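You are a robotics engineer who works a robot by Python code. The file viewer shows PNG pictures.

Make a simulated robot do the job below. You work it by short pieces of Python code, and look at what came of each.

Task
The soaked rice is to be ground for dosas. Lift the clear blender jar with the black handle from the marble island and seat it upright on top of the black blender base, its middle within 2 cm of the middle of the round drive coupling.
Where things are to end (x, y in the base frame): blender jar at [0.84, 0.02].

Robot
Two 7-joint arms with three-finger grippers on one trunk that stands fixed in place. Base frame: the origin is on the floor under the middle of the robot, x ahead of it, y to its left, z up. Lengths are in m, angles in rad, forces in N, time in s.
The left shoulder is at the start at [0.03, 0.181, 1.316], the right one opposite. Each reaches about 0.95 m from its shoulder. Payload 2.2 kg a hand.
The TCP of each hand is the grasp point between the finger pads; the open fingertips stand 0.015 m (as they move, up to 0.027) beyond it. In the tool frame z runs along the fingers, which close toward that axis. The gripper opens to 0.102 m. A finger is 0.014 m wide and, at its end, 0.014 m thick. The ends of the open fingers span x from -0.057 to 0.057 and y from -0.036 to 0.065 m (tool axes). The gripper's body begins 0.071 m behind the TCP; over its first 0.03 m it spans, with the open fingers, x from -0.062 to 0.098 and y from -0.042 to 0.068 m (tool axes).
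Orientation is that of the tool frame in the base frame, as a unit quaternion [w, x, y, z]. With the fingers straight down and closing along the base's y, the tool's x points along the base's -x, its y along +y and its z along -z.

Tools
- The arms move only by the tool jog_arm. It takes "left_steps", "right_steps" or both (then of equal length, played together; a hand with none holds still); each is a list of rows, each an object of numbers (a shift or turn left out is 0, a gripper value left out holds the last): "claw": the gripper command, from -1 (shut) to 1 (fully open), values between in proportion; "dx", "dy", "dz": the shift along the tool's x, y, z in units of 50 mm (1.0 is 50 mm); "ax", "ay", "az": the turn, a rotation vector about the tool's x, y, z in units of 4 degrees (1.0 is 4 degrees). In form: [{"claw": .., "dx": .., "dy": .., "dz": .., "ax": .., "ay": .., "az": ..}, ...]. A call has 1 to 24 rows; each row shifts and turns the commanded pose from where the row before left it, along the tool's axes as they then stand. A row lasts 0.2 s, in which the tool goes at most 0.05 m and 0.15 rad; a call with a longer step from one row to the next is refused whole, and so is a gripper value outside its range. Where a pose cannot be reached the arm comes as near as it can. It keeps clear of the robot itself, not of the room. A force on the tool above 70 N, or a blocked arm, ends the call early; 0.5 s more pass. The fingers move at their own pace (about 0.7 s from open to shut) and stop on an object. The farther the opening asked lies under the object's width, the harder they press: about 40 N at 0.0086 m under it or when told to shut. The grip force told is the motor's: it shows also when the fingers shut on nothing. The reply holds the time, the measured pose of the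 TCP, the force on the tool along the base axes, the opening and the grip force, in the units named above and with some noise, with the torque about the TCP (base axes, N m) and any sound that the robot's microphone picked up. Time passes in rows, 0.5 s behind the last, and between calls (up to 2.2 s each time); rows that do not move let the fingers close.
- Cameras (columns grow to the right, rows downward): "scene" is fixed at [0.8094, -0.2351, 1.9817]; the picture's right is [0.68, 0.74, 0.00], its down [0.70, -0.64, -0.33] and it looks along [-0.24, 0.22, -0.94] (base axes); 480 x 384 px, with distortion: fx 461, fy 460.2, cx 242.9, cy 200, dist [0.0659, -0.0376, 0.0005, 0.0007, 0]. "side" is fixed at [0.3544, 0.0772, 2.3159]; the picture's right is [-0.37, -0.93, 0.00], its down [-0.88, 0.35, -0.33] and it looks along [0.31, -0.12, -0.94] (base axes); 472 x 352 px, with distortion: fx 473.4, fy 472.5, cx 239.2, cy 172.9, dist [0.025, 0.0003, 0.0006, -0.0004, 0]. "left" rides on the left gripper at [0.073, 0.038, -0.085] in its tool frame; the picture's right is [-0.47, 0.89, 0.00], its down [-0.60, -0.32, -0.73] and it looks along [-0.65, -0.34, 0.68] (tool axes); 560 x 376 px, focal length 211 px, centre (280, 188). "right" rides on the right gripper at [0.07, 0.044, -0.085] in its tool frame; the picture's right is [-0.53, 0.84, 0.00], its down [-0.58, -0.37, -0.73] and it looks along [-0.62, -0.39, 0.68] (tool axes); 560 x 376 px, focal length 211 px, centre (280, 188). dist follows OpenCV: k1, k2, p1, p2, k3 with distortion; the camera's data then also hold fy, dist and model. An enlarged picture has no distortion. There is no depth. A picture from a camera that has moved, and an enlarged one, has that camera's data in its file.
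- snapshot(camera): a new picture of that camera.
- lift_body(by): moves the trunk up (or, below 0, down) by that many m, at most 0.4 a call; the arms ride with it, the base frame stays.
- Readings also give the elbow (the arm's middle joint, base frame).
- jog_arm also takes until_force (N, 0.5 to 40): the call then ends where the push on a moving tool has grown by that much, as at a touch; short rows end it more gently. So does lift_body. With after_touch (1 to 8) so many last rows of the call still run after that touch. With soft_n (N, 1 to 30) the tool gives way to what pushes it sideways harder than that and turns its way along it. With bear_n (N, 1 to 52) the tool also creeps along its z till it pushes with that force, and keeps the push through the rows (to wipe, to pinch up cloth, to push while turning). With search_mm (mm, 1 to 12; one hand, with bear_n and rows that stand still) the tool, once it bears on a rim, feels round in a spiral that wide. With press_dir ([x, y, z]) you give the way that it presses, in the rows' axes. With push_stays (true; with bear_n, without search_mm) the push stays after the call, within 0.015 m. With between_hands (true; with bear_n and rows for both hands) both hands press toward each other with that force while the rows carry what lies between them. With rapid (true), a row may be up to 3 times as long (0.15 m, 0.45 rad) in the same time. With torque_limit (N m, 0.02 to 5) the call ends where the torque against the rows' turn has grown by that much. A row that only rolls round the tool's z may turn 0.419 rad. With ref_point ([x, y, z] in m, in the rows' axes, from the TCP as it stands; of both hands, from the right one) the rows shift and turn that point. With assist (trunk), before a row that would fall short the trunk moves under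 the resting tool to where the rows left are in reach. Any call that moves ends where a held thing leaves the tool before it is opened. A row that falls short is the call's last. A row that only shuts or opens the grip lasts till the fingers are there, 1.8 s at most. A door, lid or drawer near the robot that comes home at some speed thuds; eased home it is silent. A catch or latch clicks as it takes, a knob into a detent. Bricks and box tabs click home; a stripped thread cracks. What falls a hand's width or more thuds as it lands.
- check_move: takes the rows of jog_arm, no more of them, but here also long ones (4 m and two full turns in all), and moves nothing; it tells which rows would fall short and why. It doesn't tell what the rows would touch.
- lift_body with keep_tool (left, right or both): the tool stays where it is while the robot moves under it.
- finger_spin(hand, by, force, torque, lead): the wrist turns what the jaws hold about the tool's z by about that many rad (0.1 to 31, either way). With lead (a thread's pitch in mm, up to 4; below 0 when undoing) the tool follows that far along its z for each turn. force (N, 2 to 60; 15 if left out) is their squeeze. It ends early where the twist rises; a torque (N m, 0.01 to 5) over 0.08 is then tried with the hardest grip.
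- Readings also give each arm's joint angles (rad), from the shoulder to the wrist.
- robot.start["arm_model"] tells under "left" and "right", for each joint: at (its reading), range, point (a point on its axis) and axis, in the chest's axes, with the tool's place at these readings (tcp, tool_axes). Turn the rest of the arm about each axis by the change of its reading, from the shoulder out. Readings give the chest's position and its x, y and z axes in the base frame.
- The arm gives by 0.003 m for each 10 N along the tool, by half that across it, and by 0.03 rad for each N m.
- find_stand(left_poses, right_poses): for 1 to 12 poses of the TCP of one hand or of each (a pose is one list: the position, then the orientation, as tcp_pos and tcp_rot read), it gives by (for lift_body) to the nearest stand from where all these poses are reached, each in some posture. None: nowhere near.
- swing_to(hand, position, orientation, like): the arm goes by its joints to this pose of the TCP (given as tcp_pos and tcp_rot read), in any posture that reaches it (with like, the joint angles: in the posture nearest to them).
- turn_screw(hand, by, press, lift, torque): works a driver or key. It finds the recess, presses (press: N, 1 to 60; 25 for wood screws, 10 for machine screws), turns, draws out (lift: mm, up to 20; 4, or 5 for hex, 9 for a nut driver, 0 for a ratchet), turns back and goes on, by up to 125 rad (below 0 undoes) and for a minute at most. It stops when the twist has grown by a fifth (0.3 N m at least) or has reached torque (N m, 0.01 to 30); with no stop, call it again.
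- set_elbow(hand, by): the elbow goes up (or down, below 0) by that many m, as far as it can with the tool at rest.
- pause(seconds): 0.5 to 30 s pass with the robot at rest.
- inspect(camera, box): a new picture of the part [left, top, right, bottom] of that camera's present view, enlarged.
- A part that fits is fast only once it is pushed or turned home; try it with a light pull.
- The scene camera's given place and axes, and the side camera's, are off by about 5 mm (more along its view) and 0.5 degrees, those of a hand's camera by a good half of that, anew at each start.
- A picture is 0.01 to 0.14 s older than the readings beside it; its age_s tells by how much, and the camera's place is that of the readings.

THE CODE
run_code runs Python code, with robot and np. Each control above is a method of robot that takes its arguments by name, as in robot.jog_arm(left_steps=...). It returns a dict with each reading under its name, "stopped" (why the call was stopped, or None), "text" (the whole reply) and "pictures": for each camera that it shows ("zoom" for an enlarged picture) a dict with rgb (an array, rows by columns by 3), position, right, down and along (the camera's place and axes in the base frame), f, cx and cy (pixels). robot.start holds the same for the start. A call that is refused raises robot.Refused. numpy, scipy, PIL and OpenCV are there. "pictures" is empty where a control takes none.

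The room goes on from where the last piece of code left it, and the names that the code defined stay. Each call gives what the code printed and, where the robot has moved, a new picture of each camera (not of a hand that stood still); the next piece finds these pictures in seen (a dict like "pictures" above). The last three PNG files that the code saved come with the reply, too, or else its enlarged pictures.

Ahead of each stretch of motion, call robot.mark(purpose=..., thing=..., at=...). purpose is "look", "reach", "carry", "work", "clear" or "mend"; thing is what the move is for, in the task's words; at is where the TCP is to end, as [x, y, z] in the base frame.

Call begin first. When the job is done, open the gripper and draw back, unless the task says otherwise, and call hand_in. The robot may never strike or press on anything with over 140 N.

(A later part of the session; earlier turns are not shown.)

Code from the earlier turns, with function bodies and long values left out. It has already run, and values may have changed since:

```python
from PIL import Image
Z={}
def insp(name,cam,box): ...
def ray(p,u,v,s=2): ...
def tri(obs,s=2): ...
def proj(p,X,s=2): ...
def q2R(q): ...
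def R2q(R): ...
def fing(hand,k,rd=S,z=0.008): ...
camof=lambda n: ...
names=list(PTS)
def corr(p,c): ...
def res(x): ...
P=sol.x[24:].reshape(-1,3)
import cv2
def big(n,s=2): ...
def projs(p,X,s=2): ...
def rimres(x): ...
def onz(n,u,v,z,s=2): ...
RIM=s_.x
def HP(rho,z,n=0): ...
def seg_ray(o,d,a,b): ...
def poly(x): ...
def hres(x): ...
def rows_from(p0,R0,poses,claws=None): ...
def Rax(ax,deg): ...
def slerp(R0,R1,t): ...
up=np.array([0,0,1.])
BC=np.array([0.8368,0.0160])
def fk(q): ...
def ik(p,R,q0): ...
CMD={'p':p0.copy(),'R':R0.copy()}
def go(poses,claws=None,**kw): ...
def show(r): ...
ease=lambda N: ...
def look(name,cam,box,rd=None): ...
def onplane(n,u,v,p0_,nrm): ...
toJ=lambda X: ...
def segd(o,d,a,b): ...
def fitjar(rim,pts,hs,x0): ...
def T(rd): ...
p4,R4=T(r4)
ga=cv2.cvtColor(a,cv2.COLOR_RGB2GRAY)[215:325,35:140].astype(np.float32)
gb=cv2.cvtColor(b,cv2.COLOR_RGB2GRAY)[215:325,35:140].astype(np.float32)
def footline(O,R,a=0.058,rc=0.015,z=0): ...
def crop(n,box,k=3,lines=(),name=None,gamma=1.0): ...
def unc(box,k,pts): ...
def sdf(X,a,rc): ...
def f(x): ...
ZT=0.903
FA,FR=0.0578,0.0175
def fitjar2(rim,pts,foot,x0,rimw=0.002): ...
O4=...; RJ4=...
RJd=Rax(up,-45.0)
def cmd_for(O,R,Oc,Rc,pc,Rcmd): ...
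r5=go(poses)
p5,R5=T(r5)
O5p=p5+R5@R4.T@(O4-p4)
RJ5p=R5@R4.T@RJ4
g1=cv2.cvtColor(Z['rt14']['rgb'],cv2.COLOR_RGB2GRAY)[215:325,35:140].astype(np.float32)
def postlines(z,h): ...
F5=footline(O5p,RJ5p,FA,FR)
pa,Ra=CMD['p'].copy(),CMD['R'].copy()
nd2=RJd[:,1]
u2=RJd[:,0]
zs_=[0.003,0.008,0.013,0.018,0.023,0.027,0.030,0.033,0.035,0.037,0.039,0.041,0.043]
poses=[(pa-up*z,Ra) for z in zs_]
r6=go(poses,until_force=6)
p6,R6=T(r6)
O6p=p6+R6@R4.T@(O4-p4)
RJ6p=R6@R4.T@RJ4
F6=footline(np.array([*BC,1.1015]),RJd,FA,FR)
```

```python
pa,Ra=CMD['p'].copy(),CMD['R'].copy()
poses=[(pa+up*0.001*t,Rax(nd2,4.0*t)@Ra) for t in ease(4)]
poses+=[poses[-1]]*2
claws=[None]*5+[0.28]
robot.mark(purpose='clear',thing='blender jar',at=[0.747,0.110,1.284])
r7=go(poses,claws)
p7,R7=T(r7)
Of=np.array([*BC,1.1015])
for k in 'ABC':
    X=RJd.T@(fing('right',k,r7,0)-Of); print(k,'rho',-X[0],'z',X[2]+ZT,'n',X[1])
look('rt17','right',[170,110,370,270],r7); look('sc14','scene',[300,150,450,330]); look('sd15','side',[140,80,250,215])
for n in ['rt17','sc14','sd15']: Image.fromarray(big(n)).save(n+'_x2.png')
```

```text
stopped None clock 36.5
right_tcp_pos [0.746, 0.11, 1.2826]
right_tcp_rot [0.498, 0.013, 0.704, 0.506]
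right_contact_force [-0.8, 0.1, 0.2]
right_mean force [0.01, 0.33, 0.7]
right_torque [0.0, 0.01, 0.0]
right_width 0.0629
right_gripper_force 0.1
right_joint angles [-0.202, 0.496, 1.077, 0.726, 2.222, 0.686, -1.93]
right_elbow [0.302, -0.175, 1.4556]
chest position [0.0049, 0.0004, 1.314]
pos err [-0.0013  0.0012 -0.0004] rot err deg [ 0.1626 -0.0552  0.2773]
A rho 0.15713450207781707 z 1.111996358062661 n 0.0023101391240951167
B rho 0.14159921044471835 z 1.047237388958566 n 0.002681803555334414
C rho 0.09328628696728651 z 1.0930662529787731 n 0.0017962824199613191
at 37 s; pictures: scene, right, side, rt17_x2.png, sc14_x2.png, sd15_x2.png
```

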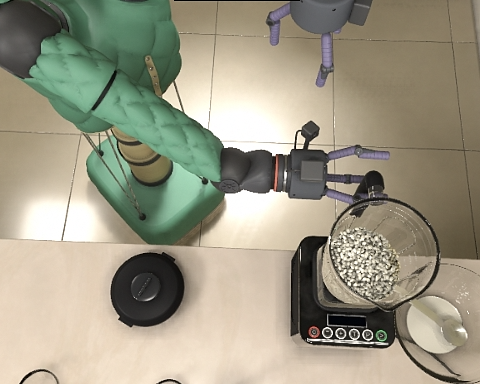

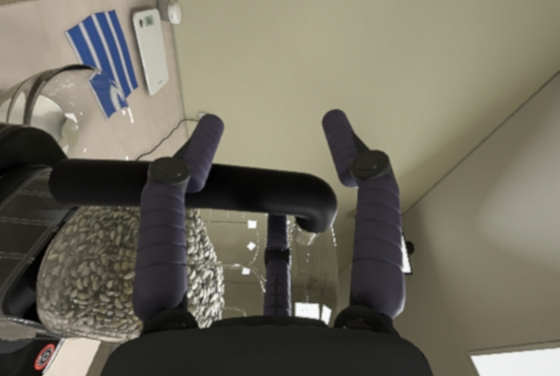

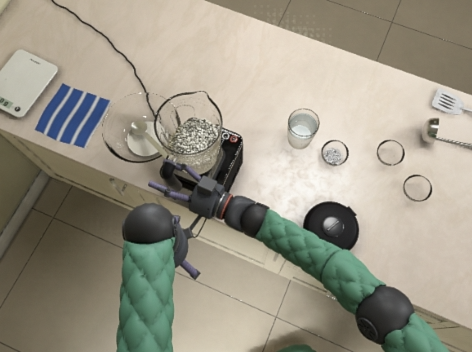

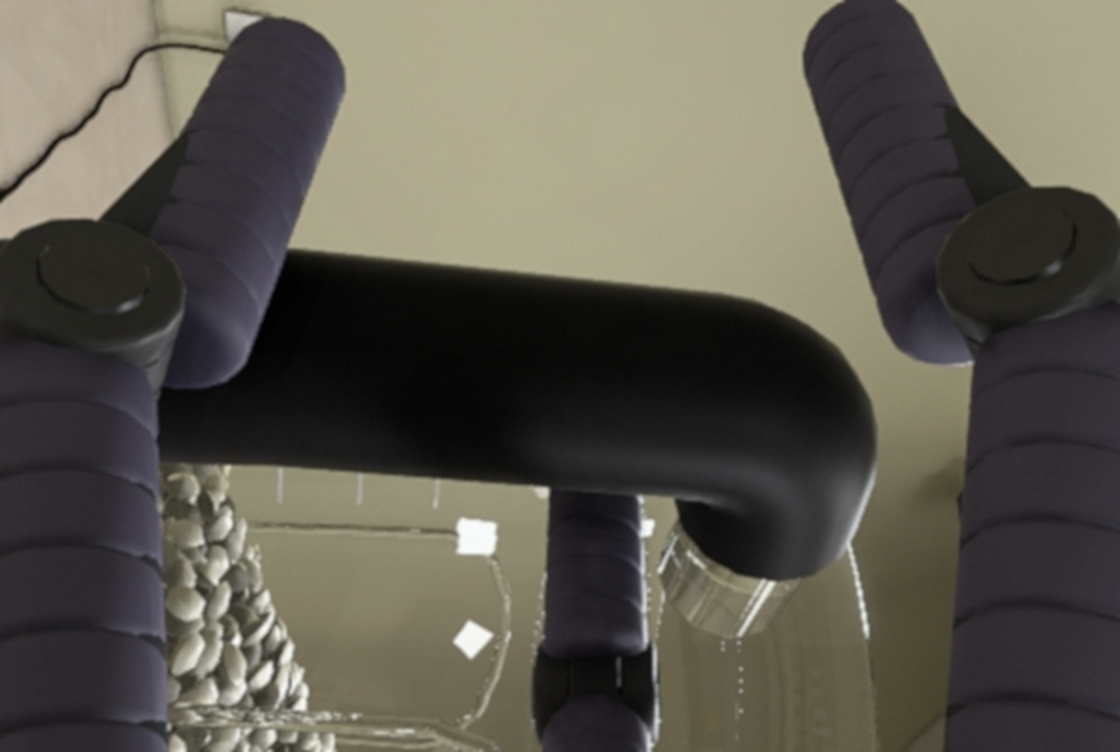

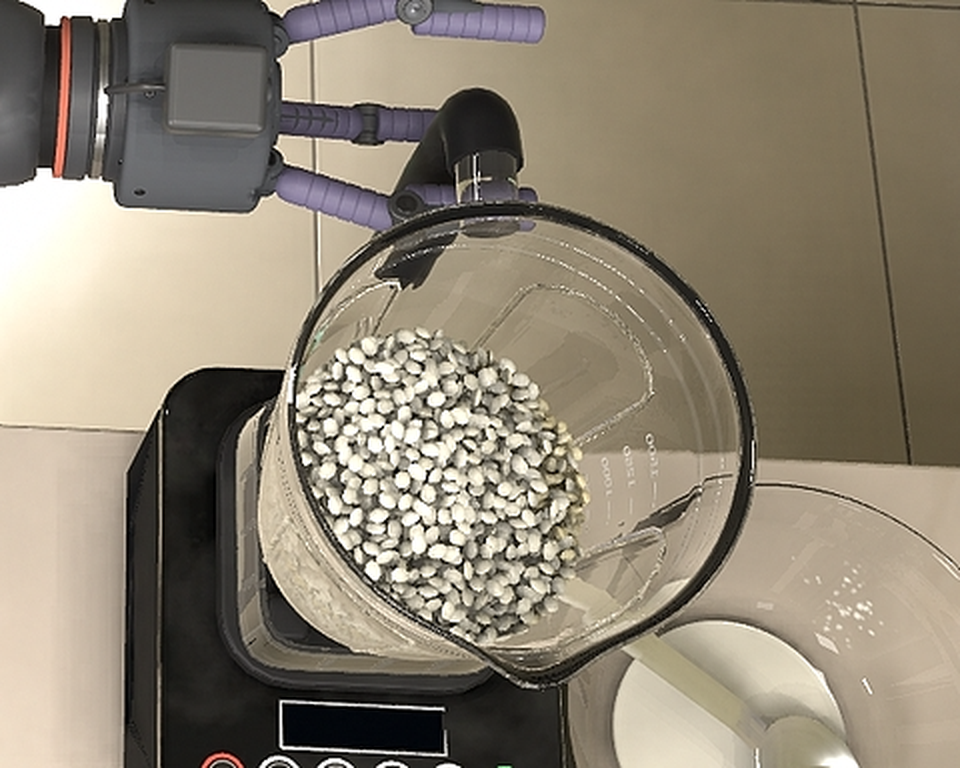

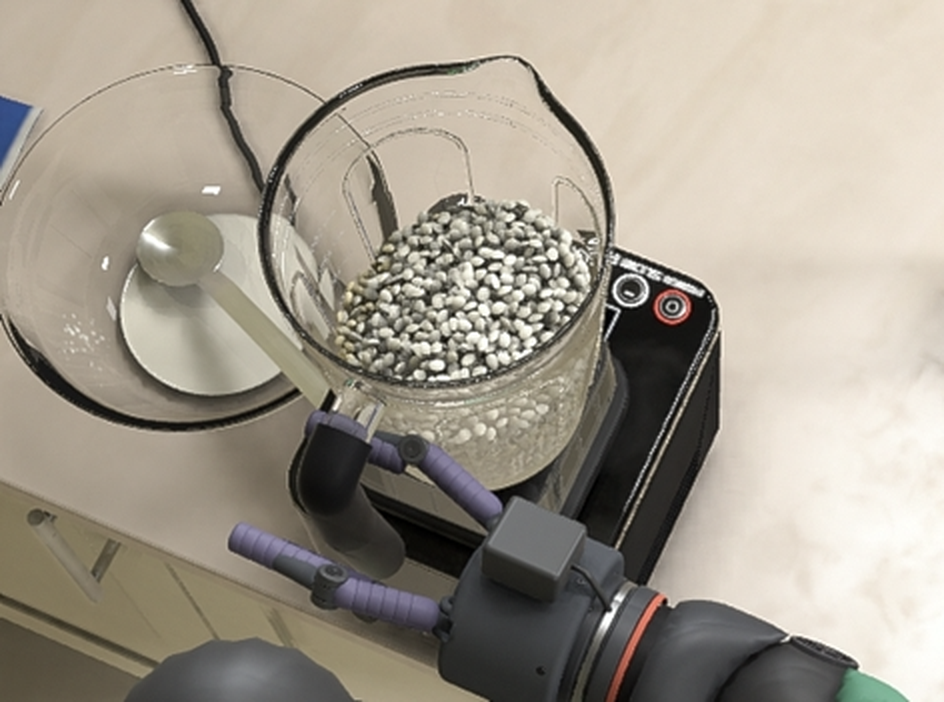

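```python
pa,Ra=CMD['p'].copy(),CMD['R'].copy()
ts=ease(11); poses=[];claws=[]
for t in ts:
    d=0.18*t; s=np.clip((d-0.07)/0.11,0,1)
    poses.append((pa-nd2*d-u2*0.015*s*s-up*0.002*min(1,t*5),Rax(nd2,8*min(1,t*3))@Ra)); claws.append(0.28+0.72*s)
robot.mark(purpose='clear',thing='blender jar',at=[float(a) for a in poses[-1][0]])
r8=go(poses,claws)
look('rt18','right',[60,60,400,290],r8); look('sc15','scene',[285,160,455,360]); look('sd16','side',[140,80,250,215]); look('lf9','left',[235,140,345,230])
th=np.linspace(0,2*np.pi,80)
rimL=Of+np.stack([RIM[3]*np.cos(th),RIM[3]*np.sin(th),0*th+RIM[2]-ZT],1)
for n in ['rt18','sc15','sd16']:
    crop(n,(0,0,1120,768),1,[(F6,(255,0,0)),(rimL,(0,255,0))],gamma=0.75)
```

```text
stopped None clock 39.1
right_tcp_pos [0.6081, -0.0069, 1.2811]
right_tcp_rot [0.462, 0.064, 0.704, 0.536]
right_contact_force [-1.6, 0.2, -0.4]
right_torque [0.0, 0.02, 0.02]
right_width 0.0986
right_gripper_force 0.1
right_joint angles [-0.007, -0.077, 1.281, 1.297, 2.166, 0.901, -1.916]
right_elbow [0.2057, -0.2568, 1.5223]
chest position [0.0042, -0.0007, 1.3139]
pos err [-0.0013  0.0009  0.0001] rot err deg [-0.0949  0.0973 -0.0397]
at 39 s; pictures: scene, right, side, cr_rt18.png, cr_sc15.png, cr_sd16.png
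```

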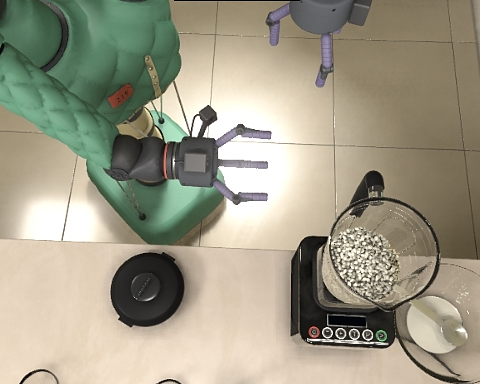

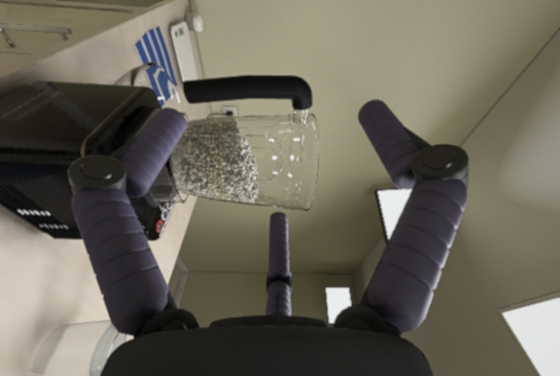

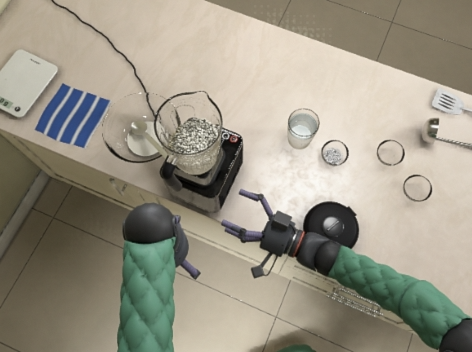

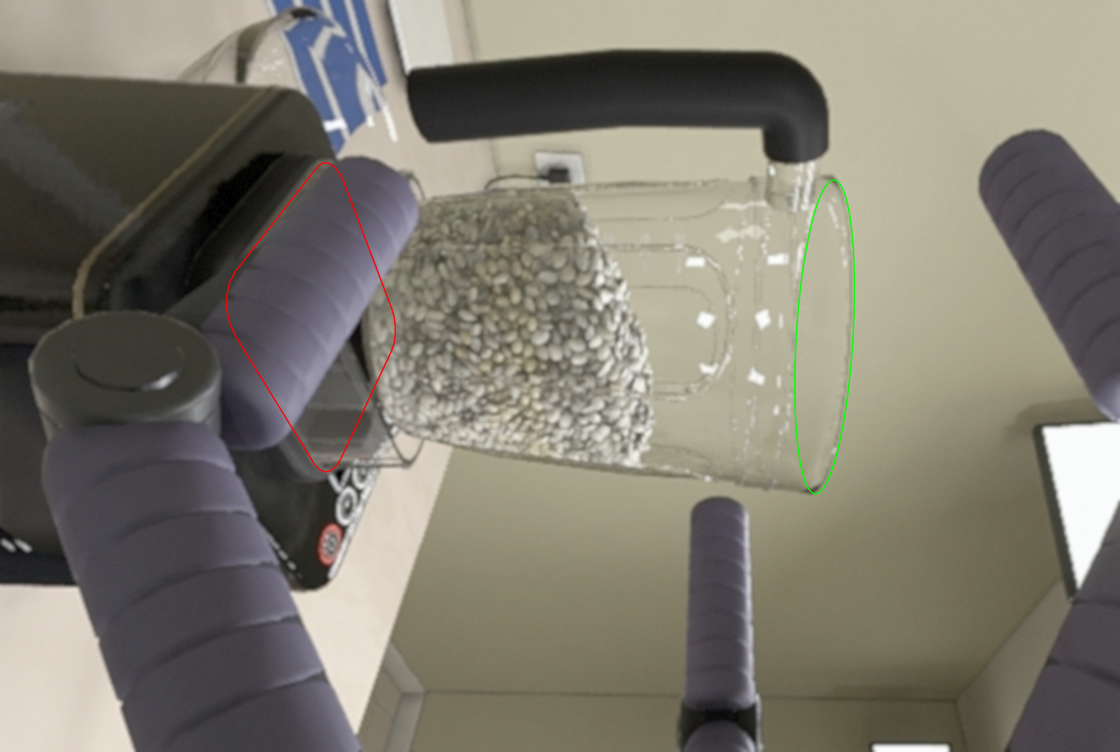

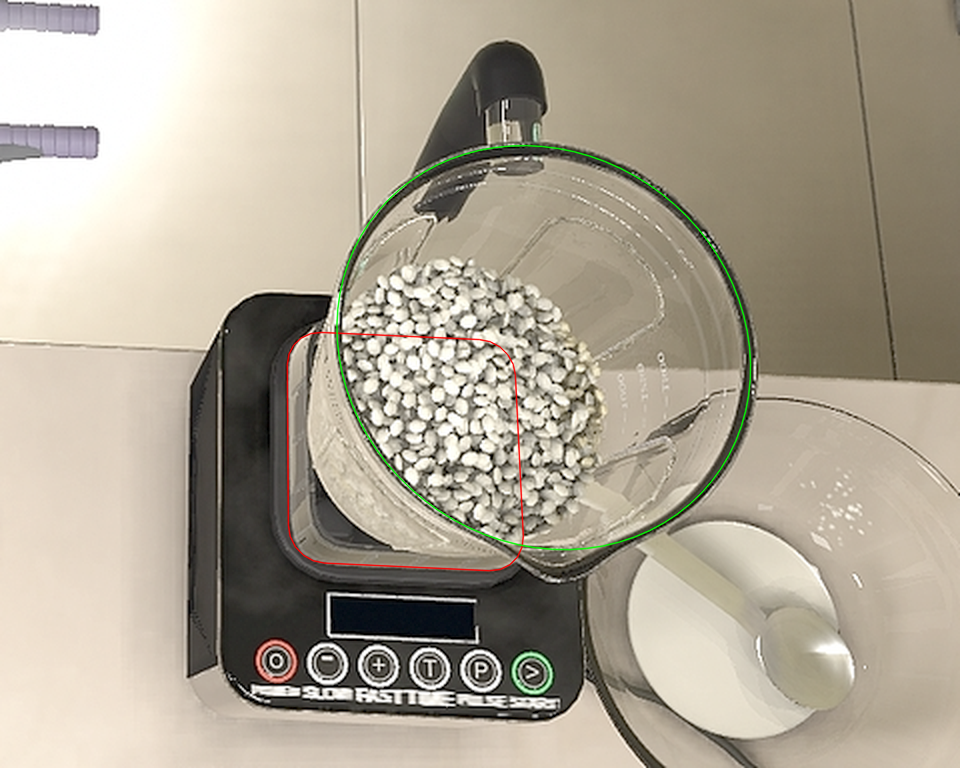

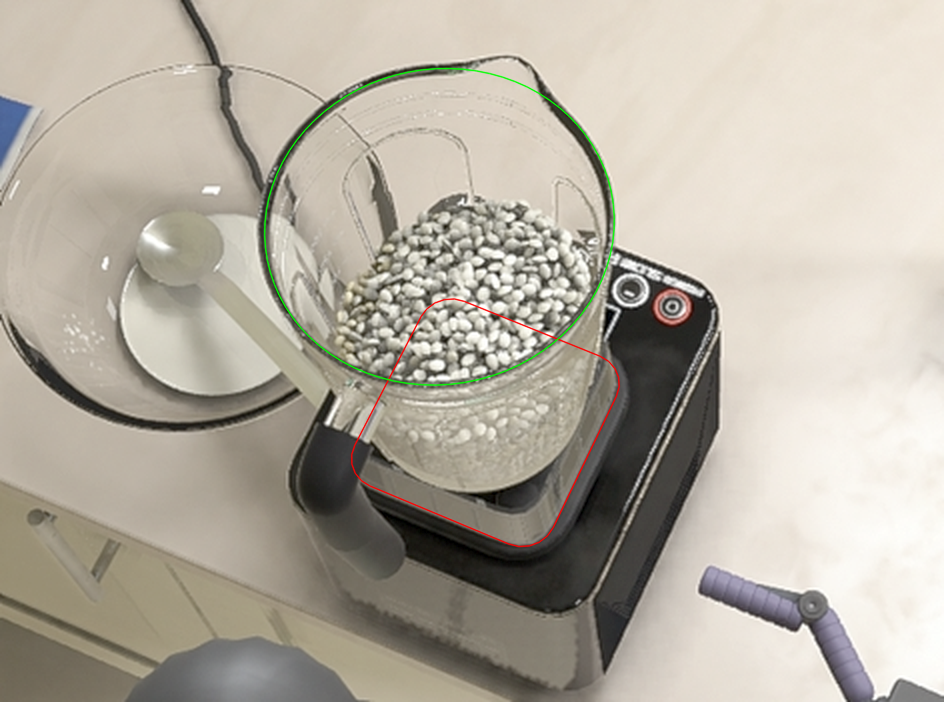

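```python
look('sc16','scene',[100,225,320,384]); Image.fromarray(big('sc16')).save('sc16_x2.png')
Image.fromarray(big('lf9')).save('lf9_x2.png')
print('power button now',tri([('sc15',275,661),('sd16',672,306)])[0],'before',P[names.index('power')])
print('start button now',onz('sc15',532,673,1.0894),'before',P[names.index('start')])
Oe,Re,se=fitjar2({'sc15':[(340,325),(750,370),(530,148),(400,198),(680,203),(720,480),(400,470)],'sd16':[(263,230),(610,215),(430,385),(330,352),(540,345),(330,108),(575,125)],'rt18':[(832,180),(814,492),(852,300)]},[('hstart','sc15',512,98),('hstart','sd16',342,431)],{'sc15':[(289,420),(289,500),(310,555),(380,565),(470,569)],'sd16':[(400,505),(480,539),(590,455),(610,412)]},np.array([*Of,0,0,-0.11]))
print('offset from coupling',Oe[:2]-P[0,:2])
```

```text
power button now [ 0.8667 -0.1021  1.0895] before [ 0.867  -0.1018  1.0895]
start button now [ 0.9549 -0.0139  1.0894] before [ 0.9549 -0.0138  1.0894]
origin [0.8351 0.0173 1.0999] axis [ 0.0124 -0.0019  0.9999] tilt about n,u 0.6252512979695279 0.358202937970327 yaw -43.93699777151754 rms 0.8510305164038262
offset from coupling [-0.0022  0.0008]
at 39 s; pictures: sc16_x2.png, lf9_x2.png
```

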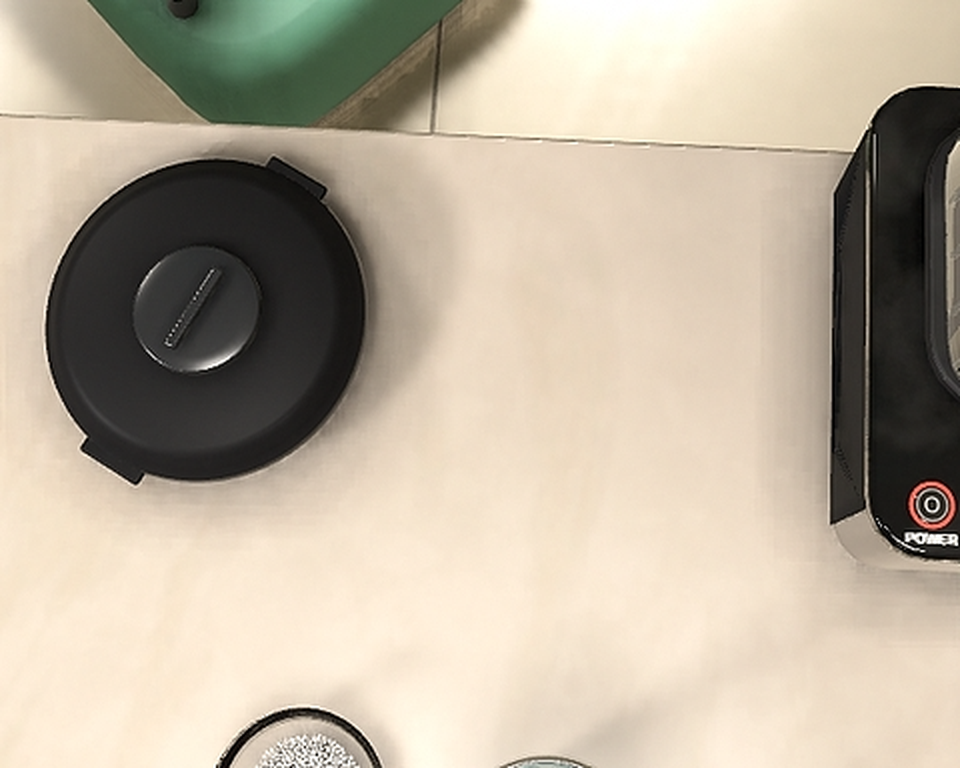

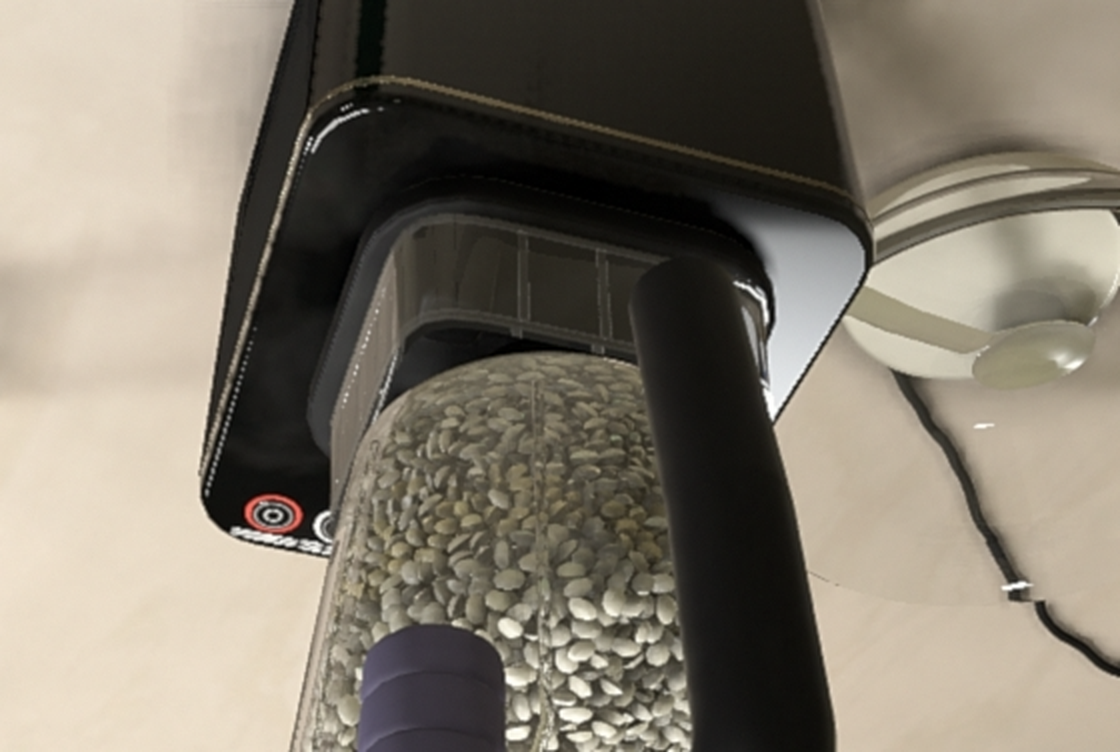

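Request:
hand_in()

```text
Handed in.
```

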